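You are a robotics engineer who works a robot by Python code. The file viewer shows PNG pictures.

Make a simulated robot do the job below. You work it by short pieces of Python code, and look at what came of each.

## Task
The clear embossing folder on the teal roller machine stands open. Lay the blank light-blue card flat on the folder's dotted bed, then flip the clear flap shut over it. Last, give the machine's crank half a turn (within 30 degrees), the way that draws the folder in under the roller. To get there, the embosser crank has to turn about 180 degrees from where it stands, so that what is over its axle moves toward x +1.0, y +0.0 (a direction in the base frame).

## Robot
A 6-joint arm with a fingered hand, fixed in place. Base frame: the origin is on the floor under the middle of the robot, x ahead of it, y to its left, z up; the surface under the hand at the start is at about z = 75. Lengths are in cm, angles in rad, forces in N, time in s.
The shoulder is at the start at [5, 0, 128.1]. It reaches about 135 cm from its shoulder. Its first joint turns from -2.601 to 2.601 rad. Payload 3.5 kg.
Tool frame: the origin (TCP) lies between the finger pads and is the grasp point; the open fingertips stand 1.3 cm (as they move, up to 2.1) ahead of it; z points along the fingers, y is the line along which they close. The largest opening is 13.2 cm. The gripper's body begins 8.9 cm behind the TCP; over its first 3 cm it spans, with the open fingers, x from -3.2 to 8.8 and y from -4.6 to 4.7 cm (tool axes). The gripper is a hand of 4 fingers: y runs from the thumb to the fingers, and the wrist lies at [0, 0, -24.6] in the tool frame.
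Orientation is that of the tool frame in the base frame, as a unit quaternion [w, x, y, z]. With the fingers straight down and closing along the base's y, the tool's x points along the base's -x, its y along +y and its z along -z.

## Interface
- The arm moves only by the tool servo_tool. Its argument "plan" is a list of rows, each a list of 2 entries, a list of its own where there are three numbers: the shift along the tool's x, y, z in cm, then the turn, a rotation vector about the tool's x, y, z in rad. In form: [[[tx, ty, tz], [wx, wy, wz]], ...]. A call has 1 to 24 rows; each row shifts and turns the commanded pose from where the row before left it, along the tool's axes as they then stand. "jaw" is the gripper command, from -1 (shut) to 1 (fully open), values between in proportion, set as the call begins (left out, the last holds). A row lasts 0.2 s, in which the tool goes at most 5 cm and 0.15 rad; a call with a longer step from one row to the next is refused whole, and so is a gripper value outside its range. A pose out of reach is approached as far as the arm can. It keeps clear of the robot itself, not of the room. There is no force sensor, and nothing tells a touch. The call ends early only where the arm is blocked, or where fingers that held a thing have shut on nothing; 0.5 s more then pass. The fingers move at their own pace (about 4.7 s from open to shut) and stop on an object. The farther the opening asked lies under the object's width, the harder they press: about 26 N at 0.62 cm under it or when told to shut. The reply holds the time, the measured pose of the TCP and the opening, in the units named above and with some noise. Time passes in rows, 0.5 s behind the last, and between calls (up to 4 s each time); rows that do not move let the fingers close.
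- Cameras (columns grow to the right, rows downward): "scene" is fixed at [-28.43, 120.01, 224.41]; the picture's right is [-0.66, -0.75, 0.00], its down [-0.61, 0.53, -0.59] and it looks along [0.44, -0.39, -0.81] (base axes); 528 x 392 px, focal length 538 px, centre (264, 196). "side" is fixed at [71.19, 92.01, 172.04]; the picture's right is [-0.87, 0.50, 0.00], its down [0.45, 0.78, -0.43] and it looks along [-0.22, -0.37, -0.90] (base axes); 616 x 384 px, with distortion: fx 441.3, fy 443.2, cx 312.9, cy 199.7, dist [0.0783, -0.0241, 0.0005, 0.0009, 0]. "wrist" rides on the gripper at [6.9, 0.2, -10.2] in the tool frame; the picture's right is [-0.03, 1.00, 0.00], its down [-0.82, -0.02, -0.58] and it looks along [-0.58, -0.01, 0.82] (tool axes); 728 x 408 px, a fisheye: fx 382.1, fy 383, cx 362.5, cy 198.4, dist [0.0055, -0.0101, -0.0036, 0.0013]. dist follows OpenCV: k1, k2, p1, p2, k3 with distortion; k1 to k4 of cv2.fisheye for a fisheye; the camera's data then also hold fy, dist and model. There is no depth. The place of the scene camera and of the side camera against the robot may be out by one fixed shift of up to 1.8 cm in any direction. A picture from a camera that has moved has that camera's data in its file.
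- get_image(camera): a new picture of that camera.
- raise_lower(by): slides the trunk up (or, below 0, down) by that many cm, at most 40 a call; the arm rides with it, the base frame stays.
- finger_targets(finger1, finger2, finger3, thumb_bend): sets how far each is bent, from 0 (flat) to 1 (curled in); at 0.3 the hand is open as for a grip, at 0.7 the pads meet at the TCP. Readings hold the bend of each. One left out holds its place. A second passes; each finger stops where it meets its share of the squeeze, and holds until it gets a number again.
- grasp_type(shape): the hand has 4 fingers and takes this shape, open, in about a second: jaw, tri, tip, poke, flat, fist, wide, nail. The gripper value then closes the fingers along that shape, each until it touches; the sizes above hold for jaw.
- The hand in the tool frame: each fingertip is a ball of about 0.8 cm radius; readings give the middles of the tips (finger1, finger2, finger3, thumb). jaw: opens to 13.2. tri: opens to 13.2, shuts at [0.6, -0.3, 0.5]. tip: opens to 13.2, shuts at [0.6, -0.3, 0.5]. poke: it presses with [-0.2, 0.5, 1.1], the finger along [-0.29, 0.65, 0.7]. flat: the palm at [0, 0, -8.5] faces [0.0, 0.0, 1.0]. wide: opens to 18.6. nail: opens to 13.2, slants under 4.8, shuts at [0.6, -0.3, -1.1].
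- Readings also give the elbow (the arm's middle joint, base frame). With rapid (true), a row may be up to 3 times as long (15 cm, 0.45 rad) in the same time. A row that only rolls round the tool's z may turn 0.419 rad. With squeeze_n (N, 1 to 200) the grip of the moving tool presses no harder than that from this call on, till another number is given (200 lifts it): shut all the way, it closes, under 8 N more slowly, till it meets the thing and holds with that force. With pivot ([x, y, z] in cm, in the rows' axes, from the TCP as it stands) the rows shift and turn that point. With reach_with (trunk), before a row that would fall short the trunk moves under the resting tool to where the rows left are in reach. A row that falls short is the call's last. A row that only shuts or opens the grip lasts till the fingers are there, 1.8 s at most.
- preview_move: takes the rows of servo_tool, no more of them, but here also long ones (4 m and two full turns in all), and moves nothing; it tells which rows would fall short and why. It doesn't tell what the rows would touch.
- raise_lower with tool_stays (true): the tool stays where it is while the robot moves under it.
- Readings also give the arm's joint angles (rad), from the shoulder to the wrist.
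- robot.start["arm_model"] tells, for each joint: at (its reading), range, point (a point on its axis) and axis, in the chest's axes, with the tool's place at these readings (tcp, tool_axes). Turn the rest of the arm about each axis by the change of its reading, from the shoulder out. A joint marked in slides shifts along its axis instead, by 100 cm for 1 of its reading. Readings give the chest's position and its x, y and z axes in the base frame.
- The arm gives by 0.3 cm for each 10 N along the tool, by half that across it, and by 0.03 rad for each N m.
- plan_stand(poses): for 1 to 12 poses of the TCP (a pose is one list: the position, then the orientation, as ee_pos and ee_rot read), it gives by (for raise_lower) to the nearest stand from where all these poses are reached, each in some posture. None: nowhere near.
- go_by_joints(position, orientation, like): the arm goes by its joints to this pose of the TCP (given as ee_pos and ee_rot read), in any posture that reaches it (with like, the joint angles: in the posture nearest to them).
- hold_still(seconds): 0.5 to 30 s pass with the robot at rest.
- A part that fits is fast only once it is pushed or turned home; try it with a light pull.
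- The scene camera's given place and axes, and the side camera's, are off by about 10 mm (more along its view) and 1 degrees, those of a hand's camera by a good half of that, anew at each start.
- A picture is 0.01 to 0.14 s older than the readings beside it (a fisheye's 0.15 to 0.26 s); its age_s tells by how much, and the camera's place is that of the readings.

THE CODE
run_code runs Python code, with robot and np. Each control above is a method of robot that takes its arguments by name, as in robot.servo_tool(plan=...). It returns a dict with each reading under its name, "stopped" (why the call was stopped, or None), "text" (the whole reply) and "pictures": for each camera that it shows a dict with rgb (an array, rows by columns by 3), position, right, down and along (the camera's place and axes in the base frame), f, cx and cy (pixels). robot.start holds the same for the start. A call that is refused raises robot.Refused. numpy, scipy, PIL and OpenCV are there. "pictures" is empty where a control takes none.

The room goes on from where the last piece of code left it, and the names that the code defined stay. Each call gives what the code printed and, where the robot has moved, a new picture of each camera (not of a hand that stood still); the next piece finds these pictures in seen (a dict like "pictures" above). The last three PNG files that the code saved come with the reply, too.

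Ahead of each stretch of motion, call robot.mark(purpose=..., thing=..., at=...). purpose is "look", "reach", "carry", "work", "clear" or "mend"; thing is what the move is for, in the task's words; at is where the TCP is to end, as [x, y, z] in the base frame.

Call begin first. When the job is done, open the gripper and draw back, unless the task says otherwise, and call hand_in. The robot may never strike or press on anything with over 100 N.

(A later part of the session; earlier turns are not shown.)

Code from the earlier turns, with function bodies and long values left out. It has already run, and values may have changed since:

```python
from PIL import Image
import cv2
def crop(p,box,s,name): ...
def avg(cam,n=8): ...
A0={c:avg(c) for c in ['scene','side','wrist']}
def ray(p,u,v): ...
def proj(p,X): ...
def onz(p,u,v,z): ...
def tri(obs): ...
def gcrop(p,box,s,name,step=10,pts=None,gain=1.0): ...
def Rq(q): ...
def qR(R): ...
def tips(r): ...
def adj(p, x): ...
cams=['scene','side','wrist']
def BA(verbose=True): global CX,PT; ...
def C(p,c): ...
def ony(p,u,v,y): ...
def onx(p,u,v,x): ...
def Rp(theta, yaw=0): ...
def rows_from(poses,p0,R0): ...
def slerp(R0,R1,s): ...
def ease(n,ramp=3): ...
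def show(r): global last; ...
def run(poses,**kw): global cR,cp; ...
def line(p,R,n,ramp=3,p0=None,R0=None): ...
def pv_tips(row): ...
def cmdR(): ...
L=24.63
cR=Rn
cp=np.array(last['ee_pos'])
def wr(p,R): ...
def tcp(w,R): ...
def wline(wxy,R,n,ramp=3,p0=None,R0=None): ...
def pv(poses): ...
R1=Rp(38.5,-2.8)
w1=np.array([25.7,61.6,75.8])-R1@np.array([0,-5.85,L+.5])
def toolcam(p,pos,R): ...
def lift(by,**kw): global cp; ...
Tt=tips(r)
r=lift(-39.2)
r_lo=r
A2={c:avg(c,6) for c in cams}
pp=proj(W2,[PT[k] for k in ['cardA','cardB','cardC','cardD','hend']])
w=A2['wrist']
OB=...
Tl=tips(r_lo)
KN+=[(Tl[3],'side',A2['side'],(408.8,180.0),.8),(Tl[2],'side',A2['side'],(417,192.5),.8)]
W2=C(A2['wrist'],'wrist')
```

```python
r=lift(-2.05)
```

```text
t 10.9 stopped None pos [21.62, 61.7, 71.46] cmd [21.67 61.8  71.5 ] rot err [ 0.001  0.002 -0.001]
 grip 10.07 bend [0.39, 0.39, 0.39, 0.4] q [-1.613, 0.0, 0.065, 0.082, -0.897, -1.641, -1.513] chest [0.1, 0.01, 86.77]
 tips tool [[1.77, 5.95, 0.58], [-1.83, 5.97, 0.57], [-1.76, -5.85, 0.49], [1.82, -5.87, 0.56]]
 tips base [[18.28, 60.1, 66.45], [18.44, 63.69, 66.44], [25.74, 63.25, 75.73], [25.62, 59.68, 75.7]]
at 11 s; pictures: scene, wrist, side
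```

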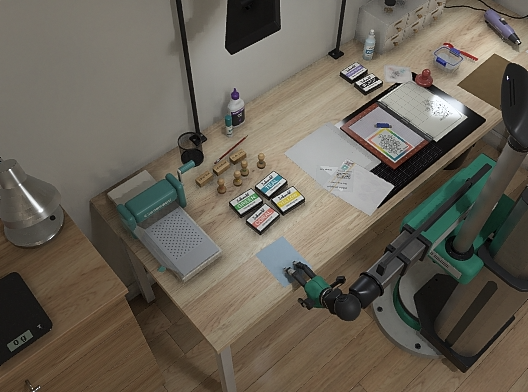

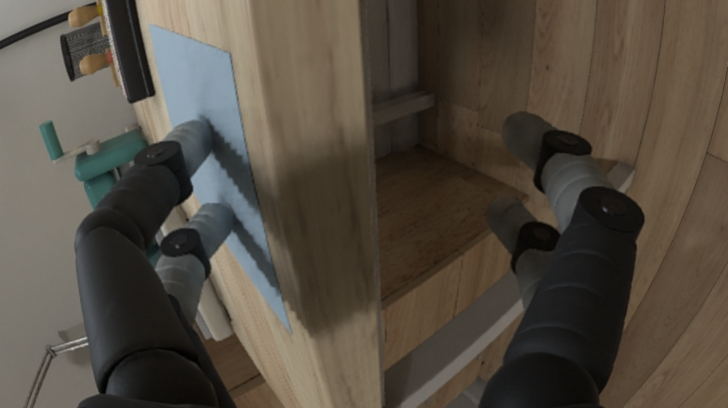

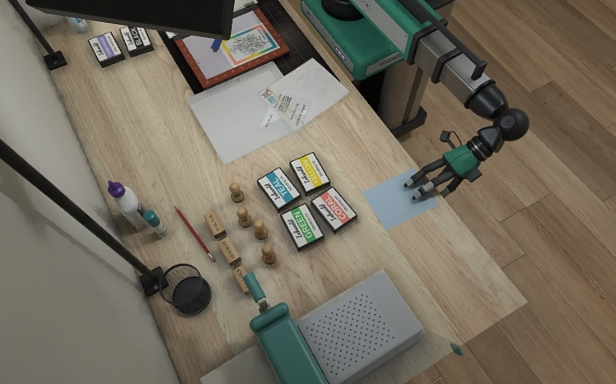

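```python
W3=avg('wrist',6)
gcrop(W3,(130,90,290,270),6,'a.png',gain=1.5)
a=np.abs(W3['rgb'].astype(int)-A2['wrist']['rgb'].astype(int)).clip(0,60)*4
Image.fromarray(a.astype(np.uint8)).resize((1456,816)).save('b.png')
def shift(a,b,box):
    ga=cv2.cvtColor(a['rgb'],cv2.COLOR_RGB2GRAY).astype(np.float32);gb=cv2.cvtColor(b['rgb'],cv2.COLOR_RGB2GRAY).astype(np.float32)
    x0,y0,x1,y1=box;M=np.array([[1,0,x0],[0,1,y0]],np.float32)
    try:
        cc,M=cv2.findTransformECC(ga[y0:y1,x0:x1],gb,M,cv2.MOTION_TRANSLATION);return (M[:,2]-[x0,y0]).round(2),round(cc,2)
    except Exception as e: return None
print('thumb',shift(A2['wrist'],W3,(145,145,185,185)),'f3',shift(A2['wrist'],W3,(168,232,204,270)),'f1',shift(A2['wrist'],W3,(545,135,585,175)))
Wc=C(W3,'wrist');print(proj(Wc,[PT[k] for k in ['cardA','cardB','cardC','cardD']]).round(1))
```

```text
thumb (array([-2.21,  0.44]), 0.98) f3 (array([-0.47,  0.71]), 0.97) f1 (array([1.13, 0.47]), 0.95)
[[151.4  22.5]
 [191.7 186. ]
 [235.8  50.3]
 [296.1 334.1]]
at 11 s; pictures: a.png, b.png
```

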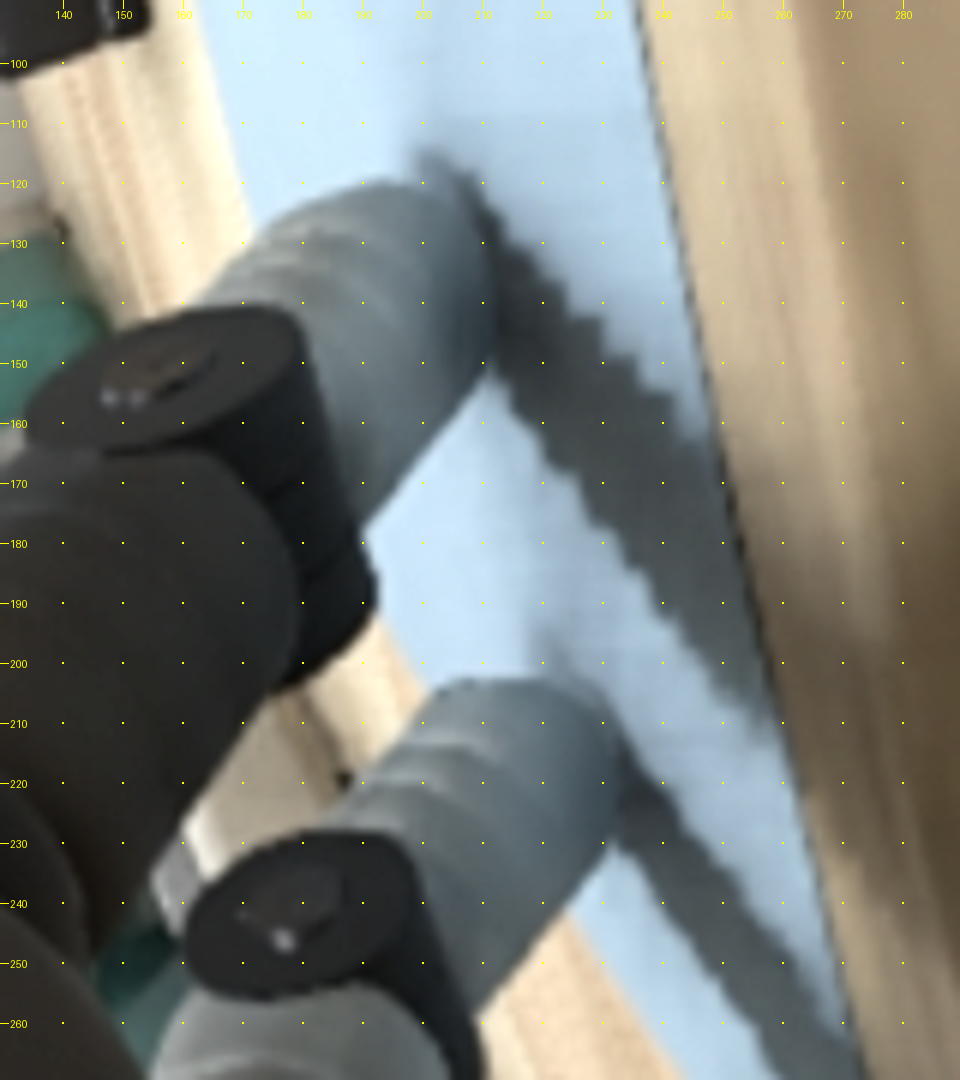

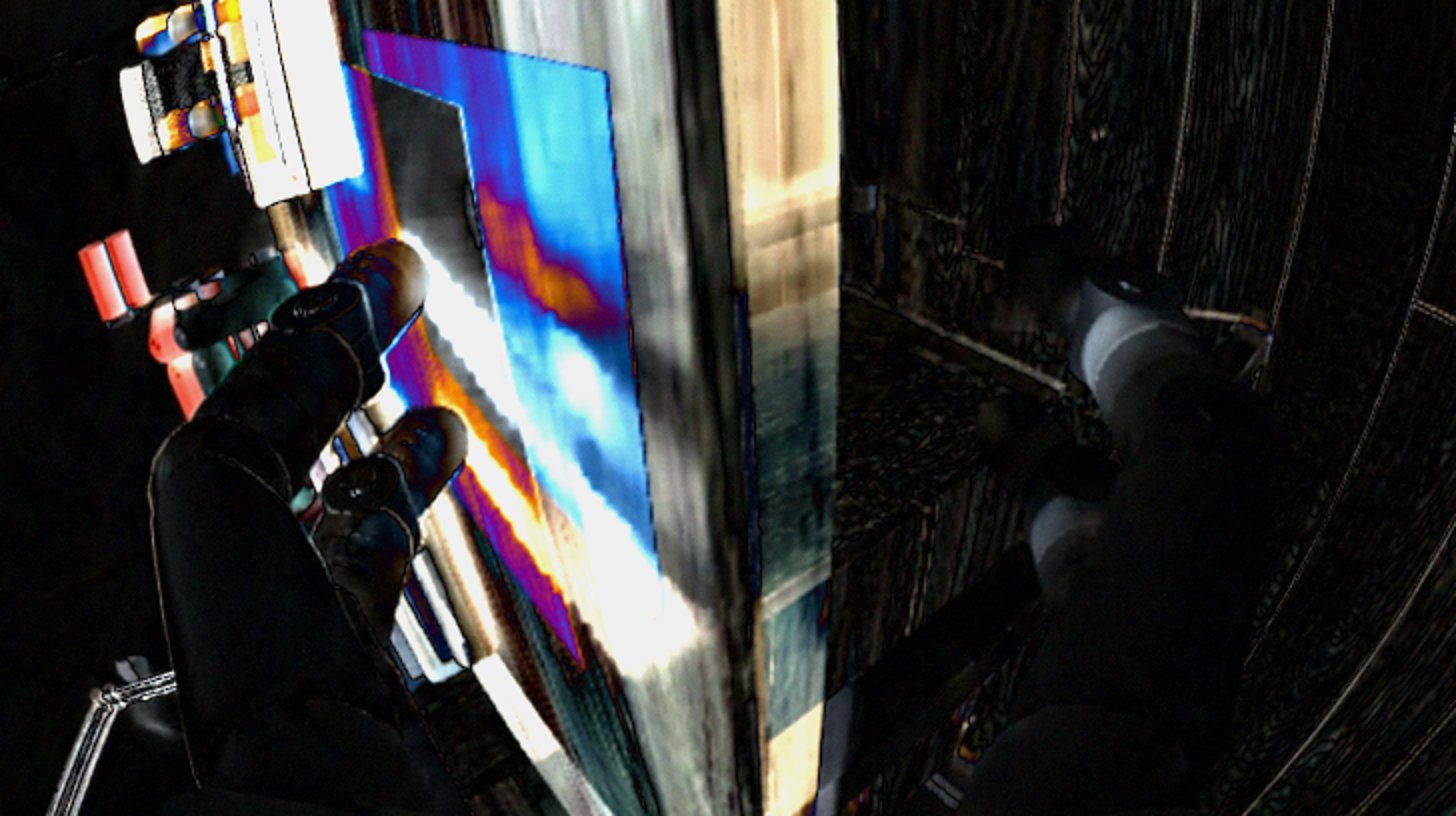

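```python
zw=wr(cp,cR)[2];print(zw)
up=np.array([0,-5.85,L+.5])
u0=wr(cp,cR)+cR@up
poses=[]
for i,s in enumerate(ease(8,2)):
    R=Rp(38.65,-2.8*(1-s));w=u0+[-4.7*s,0,0]-R@up;w[2]=zw;poses.append((tcp(w,R),R))
robot.mark(purpose='work',thing='light-blue card',at=poses[-1][0].round(1).tolist())
if pv(poses): r=run(poses)
A4={c:avg(c,6) for c in cams}
gcrop(A4['side'],(360,130,510,240),7,'c.png',step=10,gain=1.3)
```

```text
86.82996134358464
every row is in reach
fingertips at the last pose, as now bent (base frame): [[13.6, 59.7, 66.5], [13.6, 63.3, 66.5], [21.0, 63.3, 75.7], [21.0, 59.7, 75.7]]
t 12.9 stopped None pos [16.94, 61.44, 71.43] cmd [16.96 61.6  71.45] rot err [ 0.002 -0.003 -0.002]
 grip 10.14 bend [0.39, 0.39, 0.39, 0.39] q [-1.691, 0.0, 0.061, 0.079, -0.895, -1.665, -1.494] chest [0.1, 0.0, 86.77]
 tips tool [[1.77, 5.95, 0.58], [-1.83, 5.97, 0.57], [-1.76, -5.85, 0.49], [1.87, -5.8, 0.47]]
 tips base [[13.69, 59.69, 66.41], [13.68, 63.29, 66.41], [20.97, 63.18, 75.71], [20.91, 59.55, 75.67]]
at 13 s; pictures: scene, wrist, side, c.png
```

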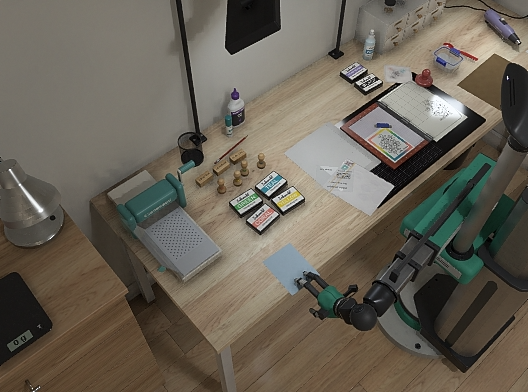

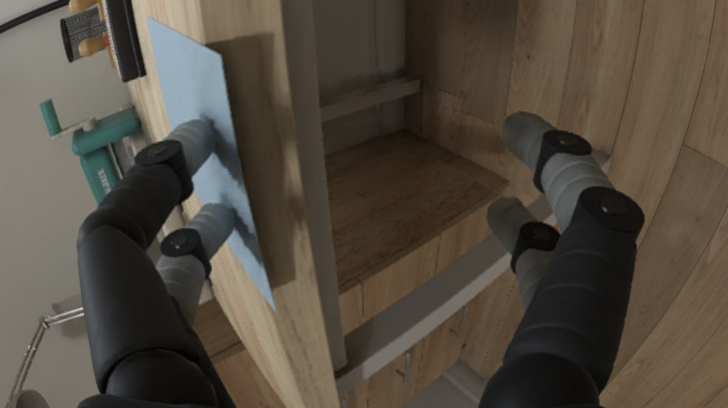

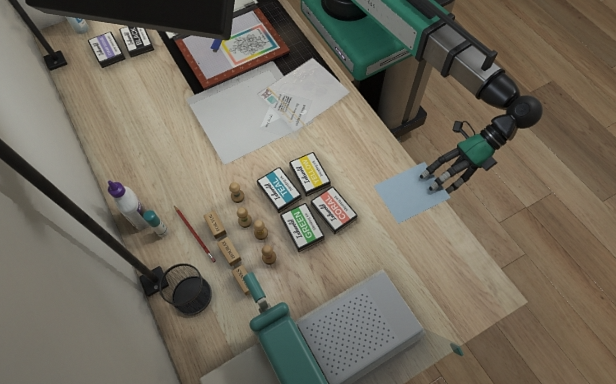

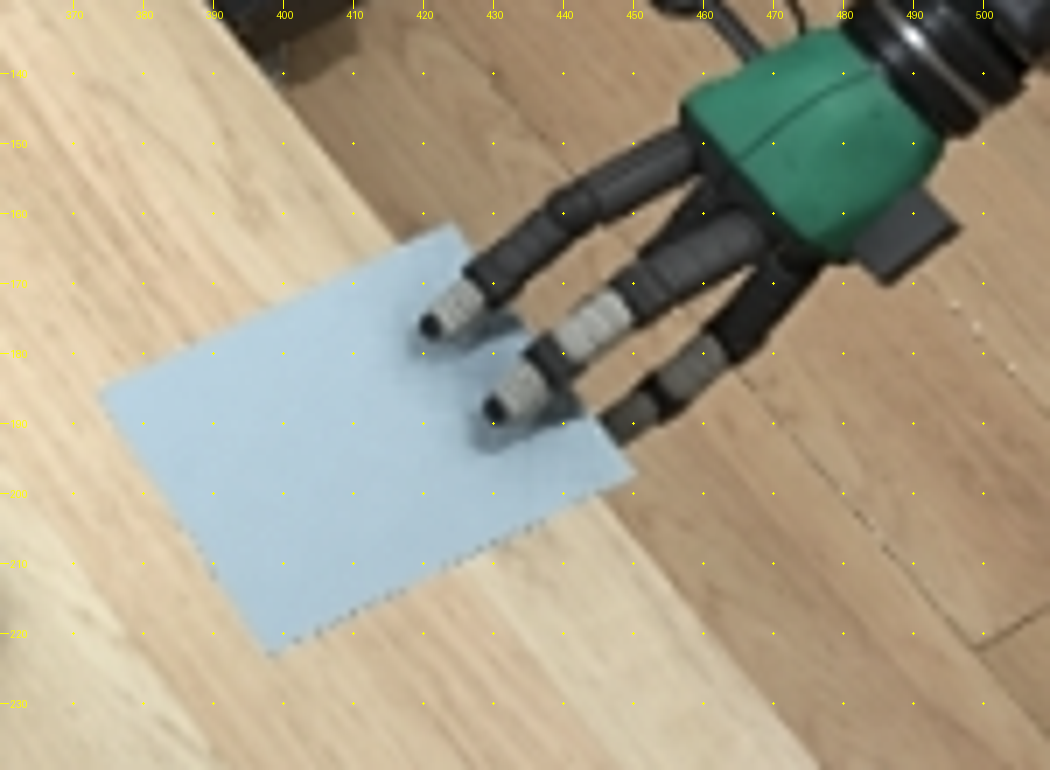

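```python
D4=C(A4['side'],'side');W4=C(A4['wrist'],'wrist')
print([onz(D4,u,v,75.02).round(2) for u,v in [(373.4,185.3),(398,223.4),(424.3,161.2),(450.5,197.4)]])
print(tri([(D4,373.4,185.3),(W4,148,16)]),tri([(D4,424.3,161.2),(W4,221.5,55.5)]),tri([(D4,450.5,197.4),(W4,275.5,313)]))
gcrop(A4['wrist'],(120,0,340,330),3.5,'a.png',gain=1.4)
```

```text
[array([32.61, 55.45, 75.02]), array([33.23, 66.68, 75.02]), array([18.01, 56.2 , 75.02]), array([18.65, 67.42, 75.02])]
(array([32.58974466, 55.4832422 , 74.95778956]), [0.05, 0.05]) (array([18.02666481, 56.19586553, 75.0509269 ]), [0.01, 0.01]) (array([18.71539165, 67.42414058, 75.09994895]), [0.03, 0.03])
at 13 s; pictures: a.png
```

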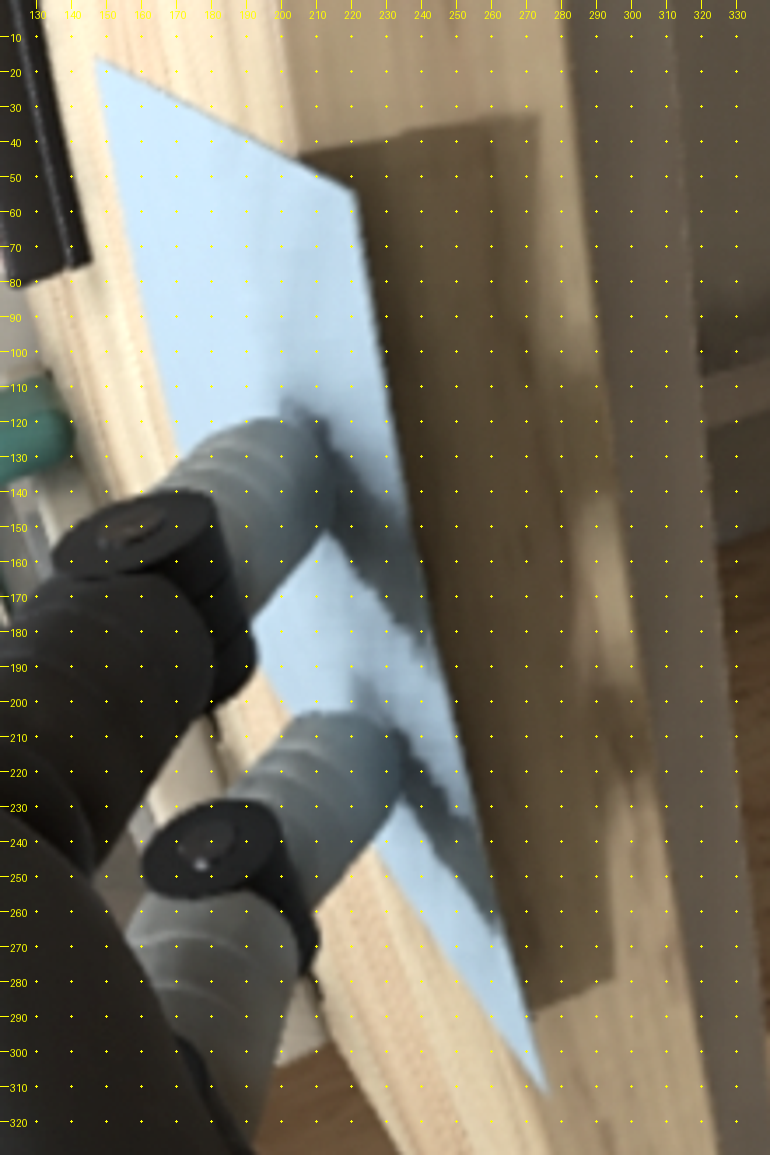

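```python
u0=wr(cp,cR)+cR@up
poses=[]
for s in (0.1,0.45,0.8,1):
    R=Rp(38.9,0);w=u0+[-0.85*s,0,0]-R@up;w[2]=zw;poses.append((tcp(w,R),R))
robot.mark(purpose='work',thing='light-blue card',at=poses[-1][0].round(1).tolist())
r=run(poses)
def cardfit(p,z,box,name=None):
    # corners of the blue card by line fits on its colour edge
    x0,y0,x1,y1=box;a=p['rgb'][y0:y1,x0:x1].astype(np.float32)
    b=cv2.resize((a[...,2]-a[...,0]),None,fx=8,fy=8,interpolation=cv2.INTER_CUBIC)
    m=(b>name).astype(np.uint8)
    c=max(cv2.findContours(m,cv2.RETR_EXTERNAL,cv2.CHAIN_APPROX_NONE)[0],key=cv2.contourArea)[:,0,:]
    uv=(c+.5)/8-.5+[x0,y0]
    X=np.array([onz(p,u,v,z)[:2] for u,v in uv[::3]],np.float32)
    rect=cv2.minAreaRect(X);return np.round(rect[0],2),np.round(rect[1],2),round(rect[2],1),cv2.boxPoints(rect).round(2).tolist()
A5={c:avg(c,6) for c in cams}
print(cardfit(C(A5['side'],'side'),75.02,(365,145,470,235),0))
```

```text
t 14.0 stopped None pos [16.12, 61.51, 71.48] cmd [16.09 61.6  71.36] rot err [-0.006 -0.004  0.   ]
 grip 10.19 bend [0.39, 0.39, 0.39, 0.39] q [-1.702, 0.0, 0.063, 0.079, -0.888, -1.676, -1.492] chest [0.1, 0.0, 86.78]
 tips tool [[1.77, 5.95, 0.58], [-1.83, 5.97, 0.57], [-1.76, -6.07, 0.48], [1.83, -5.89, 0.51]]
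 tips base [[12.85, 59.71, 66.48], [12.83, 63.31, 66.45], [20.29, 63.3, 75.91], [20.2, 59.71, 75.77]]
(array([22.83, 61.57]), array([11.24, 19.05]), 87.0, [[13.029999732971191, 56.45000076293945], [32.04999923706055, 55.459999084472656], [32.630001068115234, 66.69000244140625], [13.609999656677246, 67.68000030517578]])
at 14 s; pictures: scene, wrist, side
```

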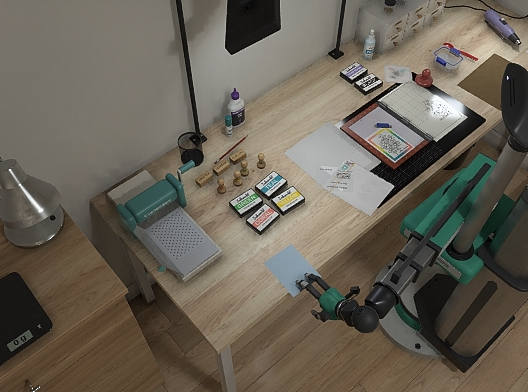

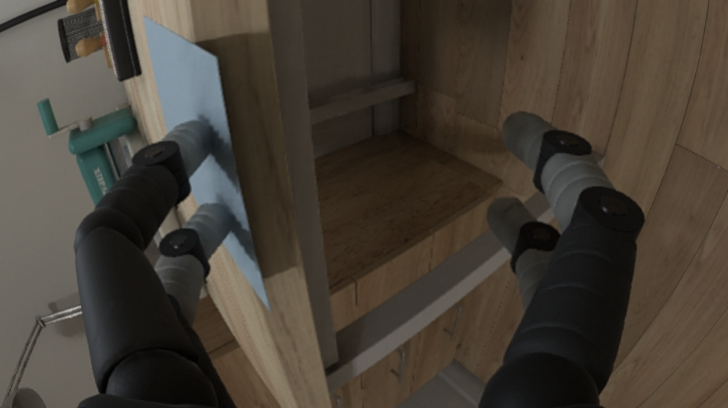

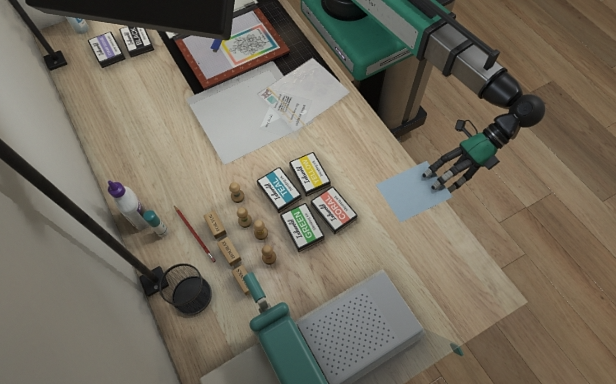

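```python
def midpose(x,y,z,yaw,off=0.5):
    th=np.degrees(np.arcsin((zw-z)/(L+off)));R=Rp(th,yaw);return np.array([x,y,z])-off*R[:,2],R,th
pP,RP,thP=midpose(19.15,61.76,75.03,-3.0);print(pP,thP)
w0=wr(cp,cR);w1=wr(pP,RP)
poses=[]
for s,s2 in zip((0.22,0.48,0.7,0.87,0.97,1),(0.2,0.44,0.68,0.86,0.97,1)):
    R=slerp(cR,RP,s);poses.append((tcp(w0+(w1-w0)*s2,R),R))
print([(wr(p,R)+R@up).round(2).tolist() for p,R in poses])
robot.mark(purpose='reach',thing='light-blue card',at=pP.round(1).tolist())
if pv(poses): r=run(poses+[poses[-1]]*3,jaw=-0.62,squeeze_n=8)
```

```text
[18.70915385 61.78310377 75.26477838] 28.005528624548713
[[20.61, 61.58, 76.58], [21.1, 61.56, 77.77], [21.47, 61.59, 78.78], [21.72, 61.6, 79.58], [21.85, 61.62, 80.05], [21.89, 61.62, 80.19]]
every row is in reach
fingertips at the last pose, as now bent (base frame): [[16.3, 60.1, 69.8], [16.4, 63.6, 69.8], [22.0, 63.4, 80.3], [21.8, 59.8, 80.2]]
t 16.3 stopped None pos [18.63, 61.78, 75.1] cmd [18.71 61.78 75.26] rot err [-0.001  0.001  0.002]
 grip 2.71 bend [0.62, 0.62, 0.6, 0.62] q [-1.698, 0.0, 0.068, 0.086, -1.075, -1.728, -1.487] chest [0.1, 0.01, 86.77]
 tips tool [[1.78, 2.03, 0.5], [-1.79, 1.95, 0.5], [-1.87, -2.51, 0.47], [1.76, -2.13, 0.5]]
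 tips base [[18.03, 60.03, 73.08], [18.24, 63.59, 73.14], [20.32, 63.57, 77.09], [19.98, 59.95, 76.75]]
at 16 s; pictures: scene, wrist, side
```

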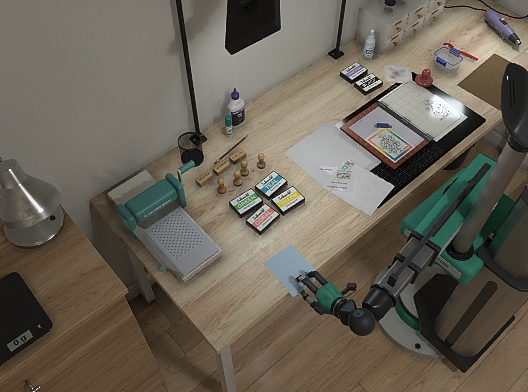

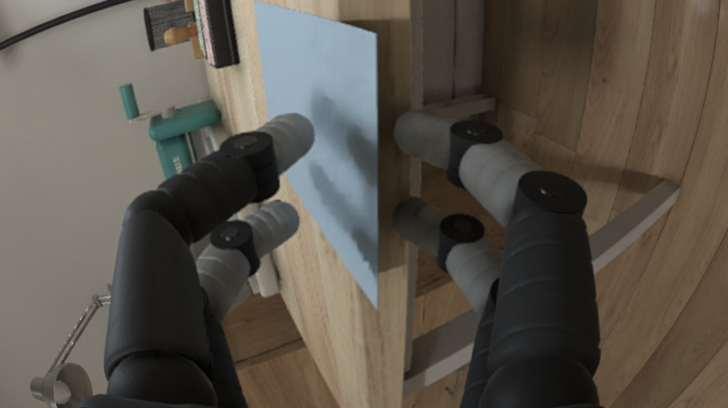

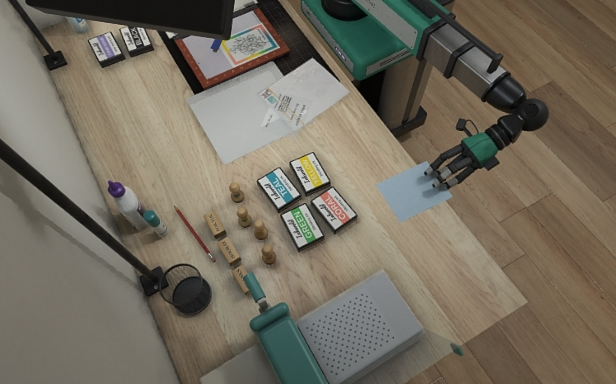

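```python
p2,R2,th2=midpose(19.15,61.76,75.2,-3.0)
r=run([(p2,R2)]*7,jaw=-1,squeeze_n=8)
print(r['text'])
A6={c:avg(c,4) for c in cams}
gcrop(A6['wrist'],(200,0,500,330),3.2,'a.png',gain=1.7,step=20)
```

```text
t 18.2 stopped None pos [18.68, 61.56, 75.38] cmd [18.71 61.78 75.43] rot err [-0.002  0.003 -0.002]
 grip 0.03 bend [0.71, 0.71, 0.7, 0.7] q [-1.698, 0.0, 0.068, 0.086, -1.082, -1.731, -1.489] chest [0.1, 0.01, 86.77]
 tips tool [[1.83, 0.47, 0.51], [-1.79, 0.47, 0.46], [-1.77, -0.84, 0.5], [1.77, -0.74, 0.45]]
 tips base [[18.81, 59.72, 74.73], [18.97, 63.34, 74.75], [19.61, 63.28, 75.89], [19.33, 59.75, 75.83]]
time_s: 18.2
ee_pos: [18.68, 61.56, 75.38]
ee_rot: [0.355, -0.589, 0.621, -0.376]
grip_width: 0.03
shape: jaw
bend: [0.71, 0.71, 0.7, 0.7]
fingertips: [[1.83, 0.47, 0.51], [-1.79, 0.47, 0.46], [-1.77, -0.84, 0.5], [1.77, -0.74, 0.45]]
joint angles: [-1.698, 0.0, 0.068, 0.086, -1.082, -1.731, -1.489]
elbow: [-2.14, 52.91, 87.07]
joints allow a turn about the tool's z of: [4.363, -1.396]
trunk travel left (down, up): [-53.3, 43.7]
chest position: [0.1, 0.01, 86.77]
chest axes: [[1.0, 0.0, 0.0], [0.0, 1.0, 0.0], [0.0, 0.0, 1.0]]
at 18 s; pictures: scene, wrist, side, a.png
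```

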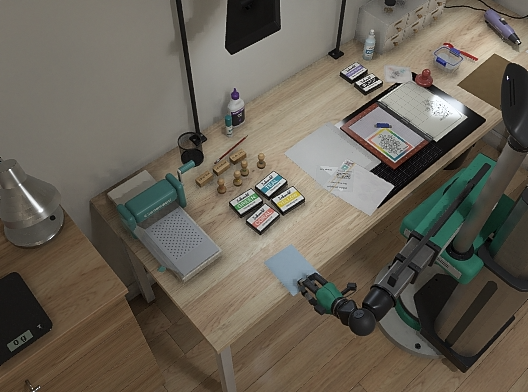

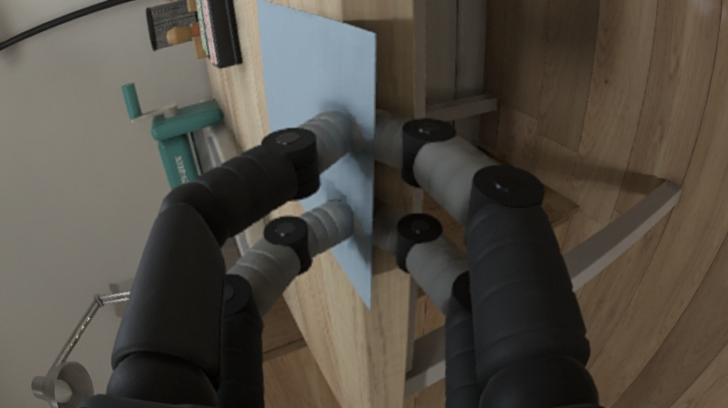

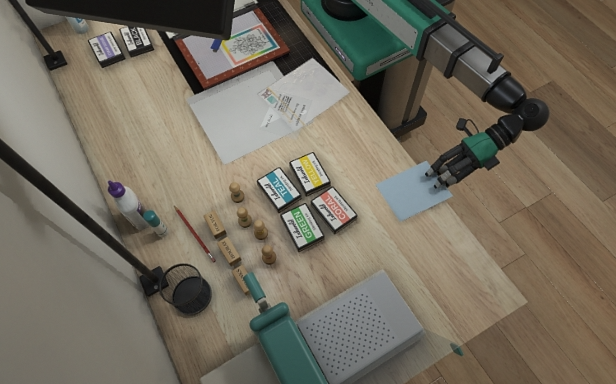

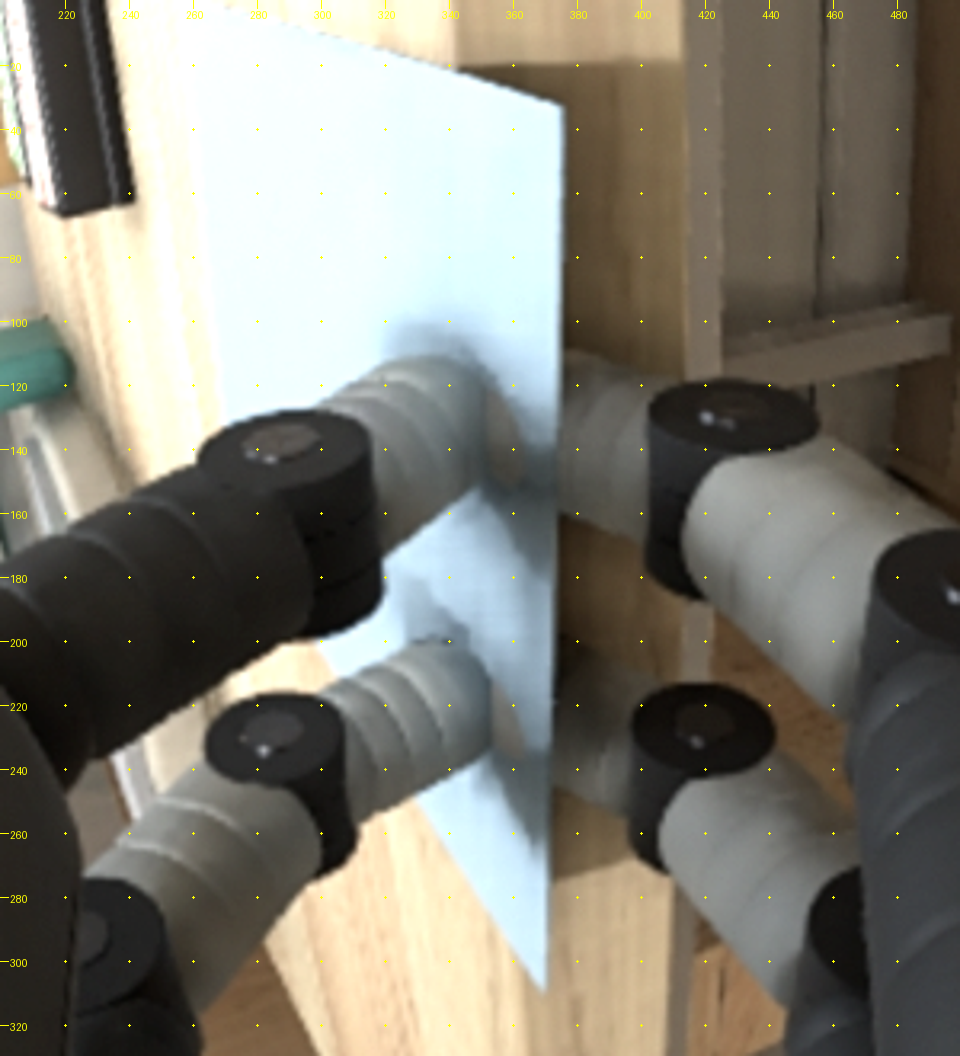

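```python
robot.mark(purpose='carry',thing='light-blue card',at=[53.4,82.0,87.1])
r=lift(15.4);zw=wr(cp,cR)[2];print(zw)
A7={c:avg(c,6) for c in cams};r7=r
gcrop(A7['side'],(370,130,520,250),7,'c.png',step=10,gain=1.2)
gcrop(A7['scene'],(245,200,345,290),9,'b.png',step=10,gain=1.2)
```

```text
t 20.4 stopped None pos [18.64, 61.69, 90.75] cmd [18.71 61.78 90.83] rot err [0.    0.002 0.003]
 grip 0.03 bend [0.71, 0.72, 0.7, 0.7] q [-1.7, 0.0, 0.068, 0.086, -1.08, -1.731, -1.487] chest [0.01, 0.02, 102.11]
 tips tool [[1.78, 0.43, 0.49], [-1.81, 0.33, 0.41], [-1.77, -0.8, 0.49], [1.77, -0.74, 0.45]]
 tips base [[18.79, 59.9, 90.14], [18.94, 63.49, 90.27], [19.53, 63.42, 91.23], [19.29, 59.89, 91.2]]
102.22996134358465
at 20 s; pictures: scene, wrist, side, c.png, b.png
```

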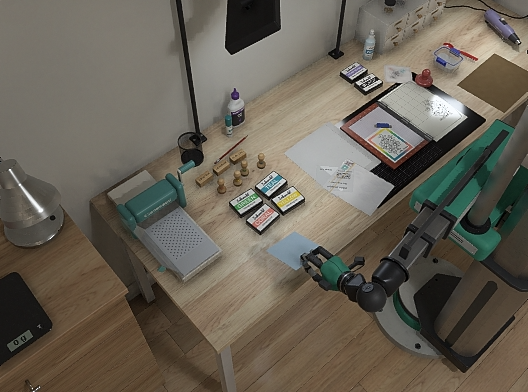

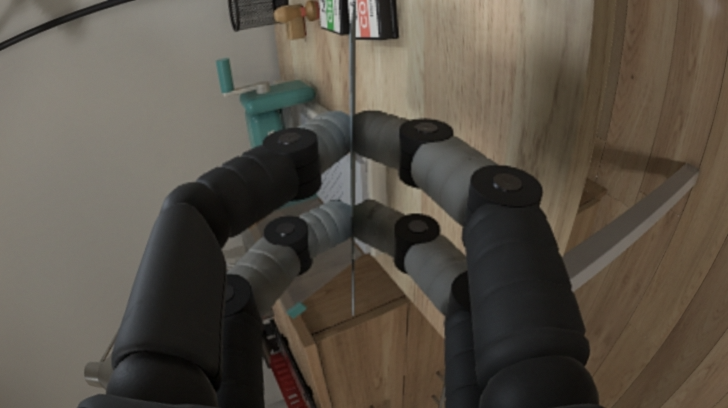

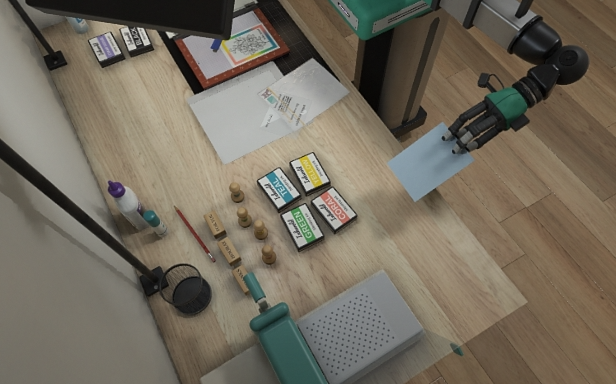

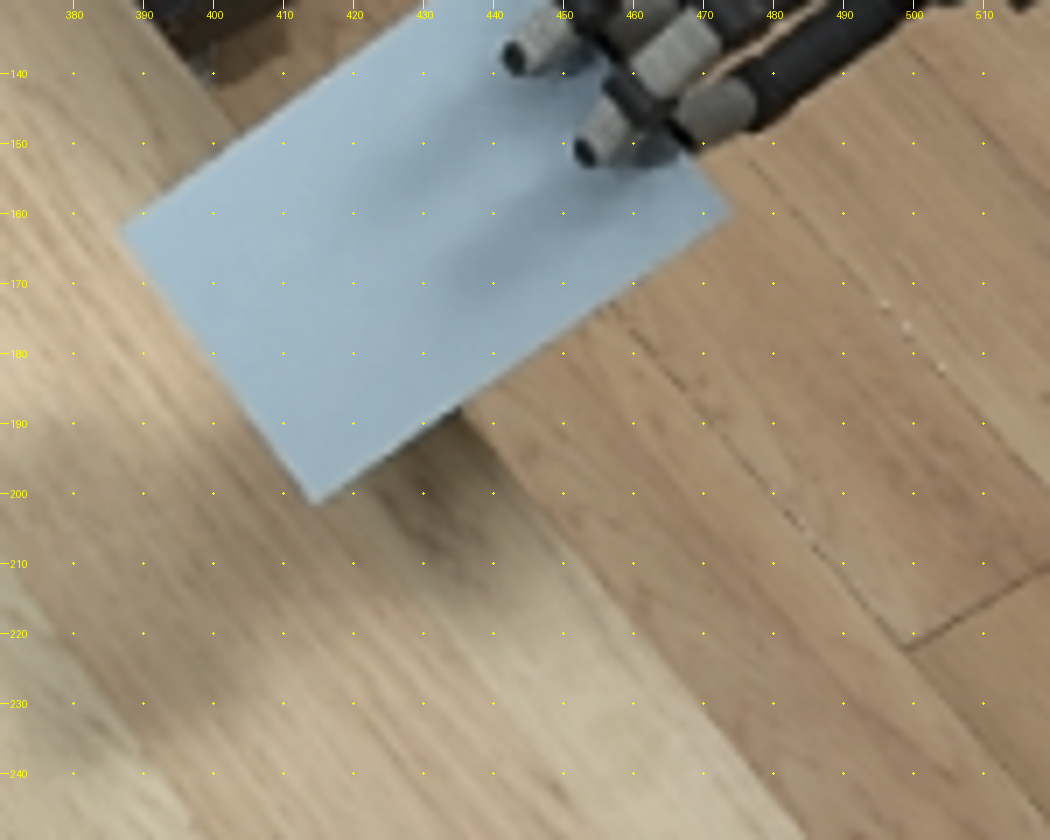

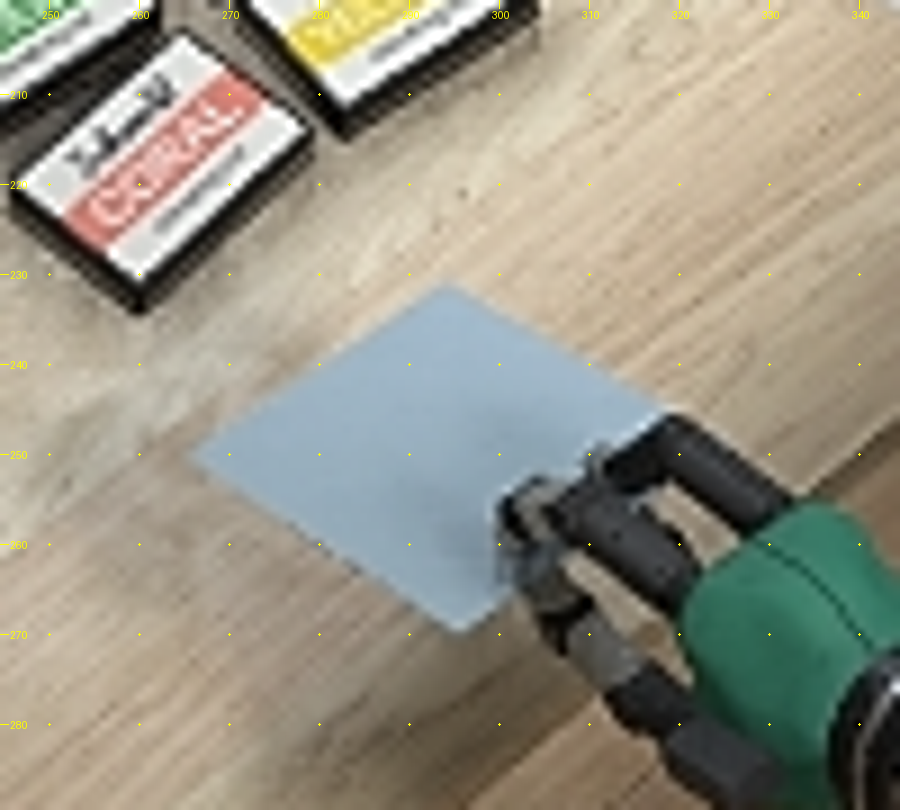

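```python
S7,D7=C(A7['scene'],'scene'),C(A7['side'],'side')
cs=[tri([(S7,294.4,230.6),(D7,386.6,162.8)]),tri([(S7,265.6,250.2),(D7,414.4,201.9)]),tri([(S7,295.3,270.3),(D7,474.3,159.6)])]
for X,e in cs: print(X.round(2),e,(cR.T@(X-cp)).round(2))
S,D,W=[C(A0[c],c) for c in cams]
print('folder corners (wrist)',[onz(W,u,v,78.7).round(2) for u,v in [(380,166.5),(499.5,165),(380,295.5),(472.5,292)]])
print('dotted decal',[onz(W,u,v,78.7).round(2) for u,v in [(387,205.5),(487,203.5)]])
print('housing front',tri([(S,174.5,200.3),(W,378,318.5)]),tri([(S,173,189),(W,380,344)]))
print('flap far corner',tri([(S,133,231),(S,133.01,231.0),(D,456,349)]),onx(S,133,231,64.8),onx(D,454,347,43.5))
```

```text
[30.64 55.71 84.55] [0.11, 0.11] [ 5.44 -0.09 13.75]
[31.14 66.88 84.81] [0.05, 0.05] [-5.74 -0.28 13.55]
[18.1  67.29 91.49] [0.09, 0.09] [-5.47 -0.17 -1.1 ]
folder corners (wrist) [array([43.53, 75.09, 78.7 ]), array([43.48, 88.64, 78.7 ]), array([64.94, 75.14, 78.7 ]), array([65.01, 88.84, 78.7 ])]
dotted decal [array([48.82, 75.9 , 78.7 ]), array([48.83, 88.  , 78.7 ])]
housing front (array([66.18280009, 75.15065551, 81.56062584]), [0.47, 0.47]) (array([66.72999325, 74.87138593, 85.98369926]), [0.12, 0.12])
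flap far corner (array([ 49.21181621,  95.81453734, 104.88756123]), [0.9, 0.9, 1.79]) [64.8        92.12084078 81.50375354] [43.5        94.21278903 88.34878297]
at 20 s; pictures: none, as the robot has not moved
```

```python
FE=np.array([-0.15,-0.18,L+13.65])
Rh=Rp(36,-0.8)
wh=np.array([63.6,81.98,0])-Rh@FE;wh[2]=zw;print(wh,wh+Rh@FE)
poses=wline(wh,Rh,19,ramp=4)
if pv(poses): r=run(poses)
A8={c:avg(c,6) for c in cams};r8=r
gcrop(A8['side'],(280,260,480,384),6,'c.png',step=10,gain=1.4)
gcrop(A8['scene'],(125,180,235,290),9,'b.png',step=10,gain=1.4)
```

```text
[ 32.52596285  82.26388898 102.22996134] [63.6        81.98       79.87516494]
every row is in reach
fingertips at the last pose, as now bent (base frame): [[52.6, 80.0, 87.0], [52.6, 83.6, 87.2], [53.3, 83.6, 88.0], [53.2, 80.0, 87.9]]
t 24.5 stopped None pos [52.41, 81.89, 87.68] cmd [52.45 81.99 87.75] rot err [-0.002 -0.001  0.003]
 grip 0.03 bend [0.71, 0.72, 0.7, 0.71] q [-1.248, 0.0, 0.187, 0.201, -0.92, -1.321, -1.761] chest [0.01, 0.02, 102.11]
 tips tool [[1.78, 0.43, 0.49], [-1.82, 0.38, 0.55], [-1.77, -0.8, 0.49], [1.77, -0.74, 0.45]]
 tips base [[52.54, 80.11, 87.05], [52.65, 83.71, 87.05], [53.3, 83.65, 88.04], [53.19, 80.11, 88.02]]
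at 24 s; pictures: scene, wrist, side, c.png, b.png
```

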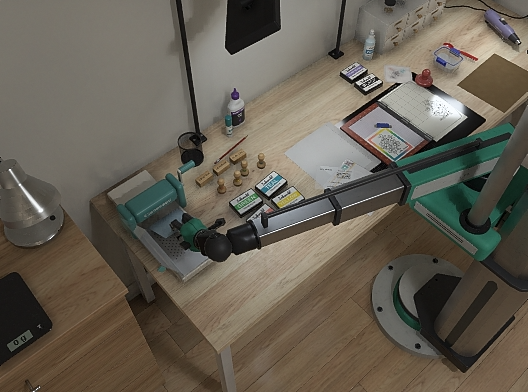

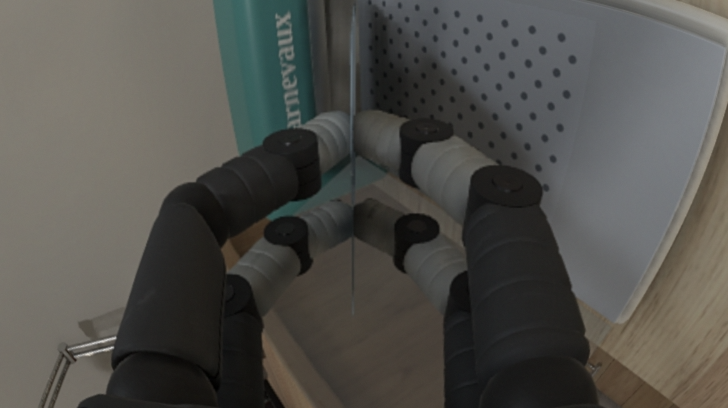

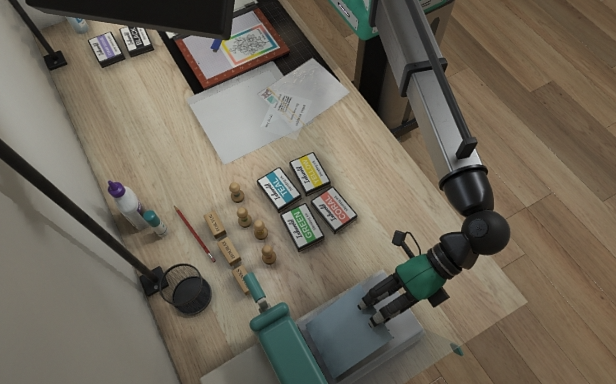

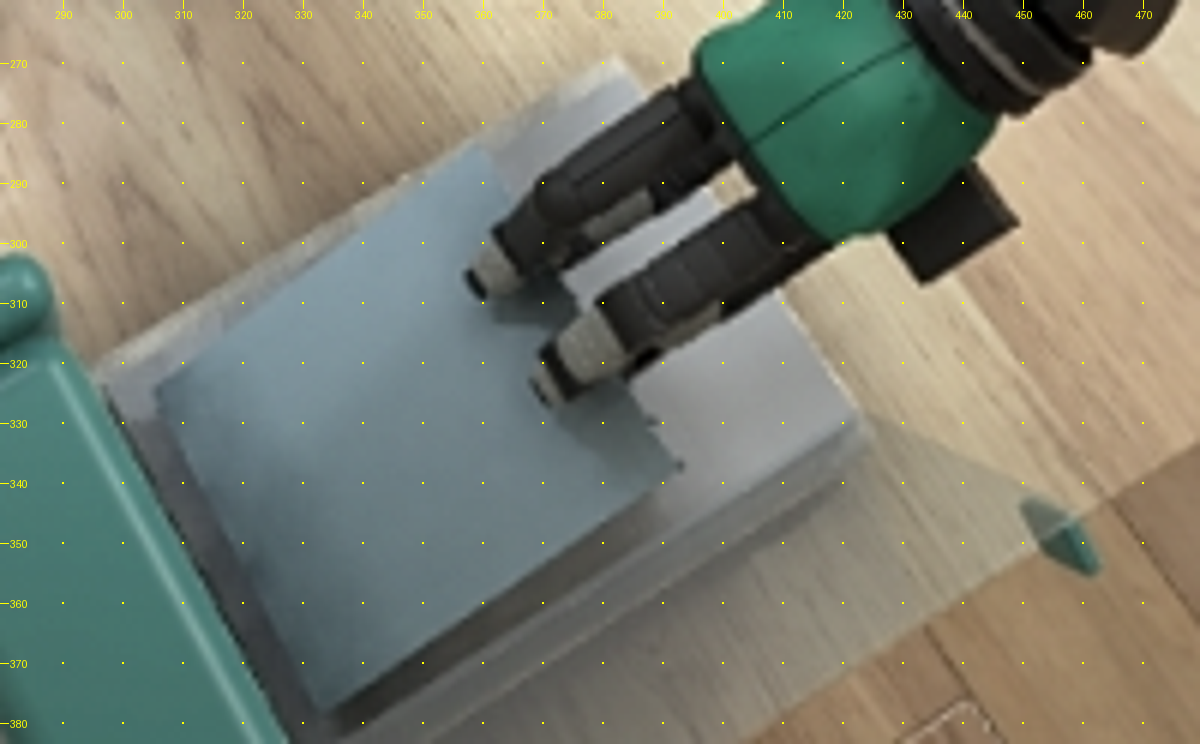

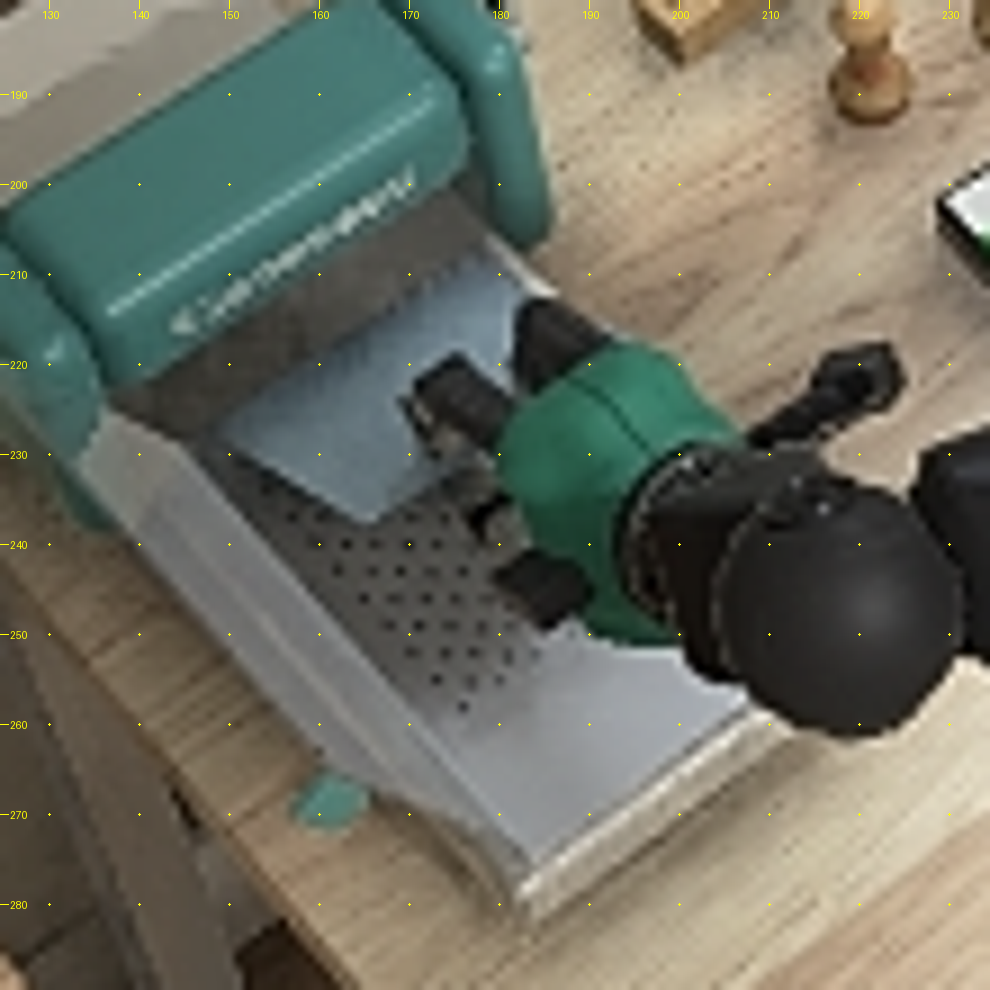

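```python
S8,D8,W8=[C(A8[c],c) for c in cams]
def onplane(p,u,v,x0,n):
    o,d=ray(p,u,v);return o+d*((x0-o)@n)/(d@n)
x0=np.array(r8['ee_pos'])+cR@[0,-0.18,0]
for uv in [(305,324.3),(334,378.5),(359.5,283.5),(393,337.5)]:
    X=onplane(D8,*uv,x0,cR[:,1]);print(X.round(2),(cR.T@(X-cp)).round(2))
print(tri([(D8,334,378.5),(S8,148.7,228.3)]),tri([(D8,393,337.5),(S8,165.3,238)]))
pp=proj(W8,[PT[k] for k in ['d1','d2','d3','d4','d5']]);print(pp.round(1))
gcrop(A8['wrist'],(330,0,728,220),3,'a.png',step=20,gain=1.8,pts=pp)
```

```text
[63.64 76.4  79.69] [ 5.43 -0.1  13.85]
[63.78 87.72 79.7 ] [-5.89 -0.1  13.83]
[51.68 76.59 88.38] [ 5.41 -0.1  -0.93]
[51.82 87.67 88.39] [-5.68 -0.1  -0.94]
(array([63.72937817, 87.57214455, 79.51557309]), [0.14, 0.14]) (array([51.87321216, 87.69368537, 88.59560868]), [0.01, 0.01])
[[566.6  34.6]
 [577.1  56.7]
 [535.5 235.9]
 [372.5  -0.8]
 [380.3 143.4]]
at 24 s; pictures: a.png
```

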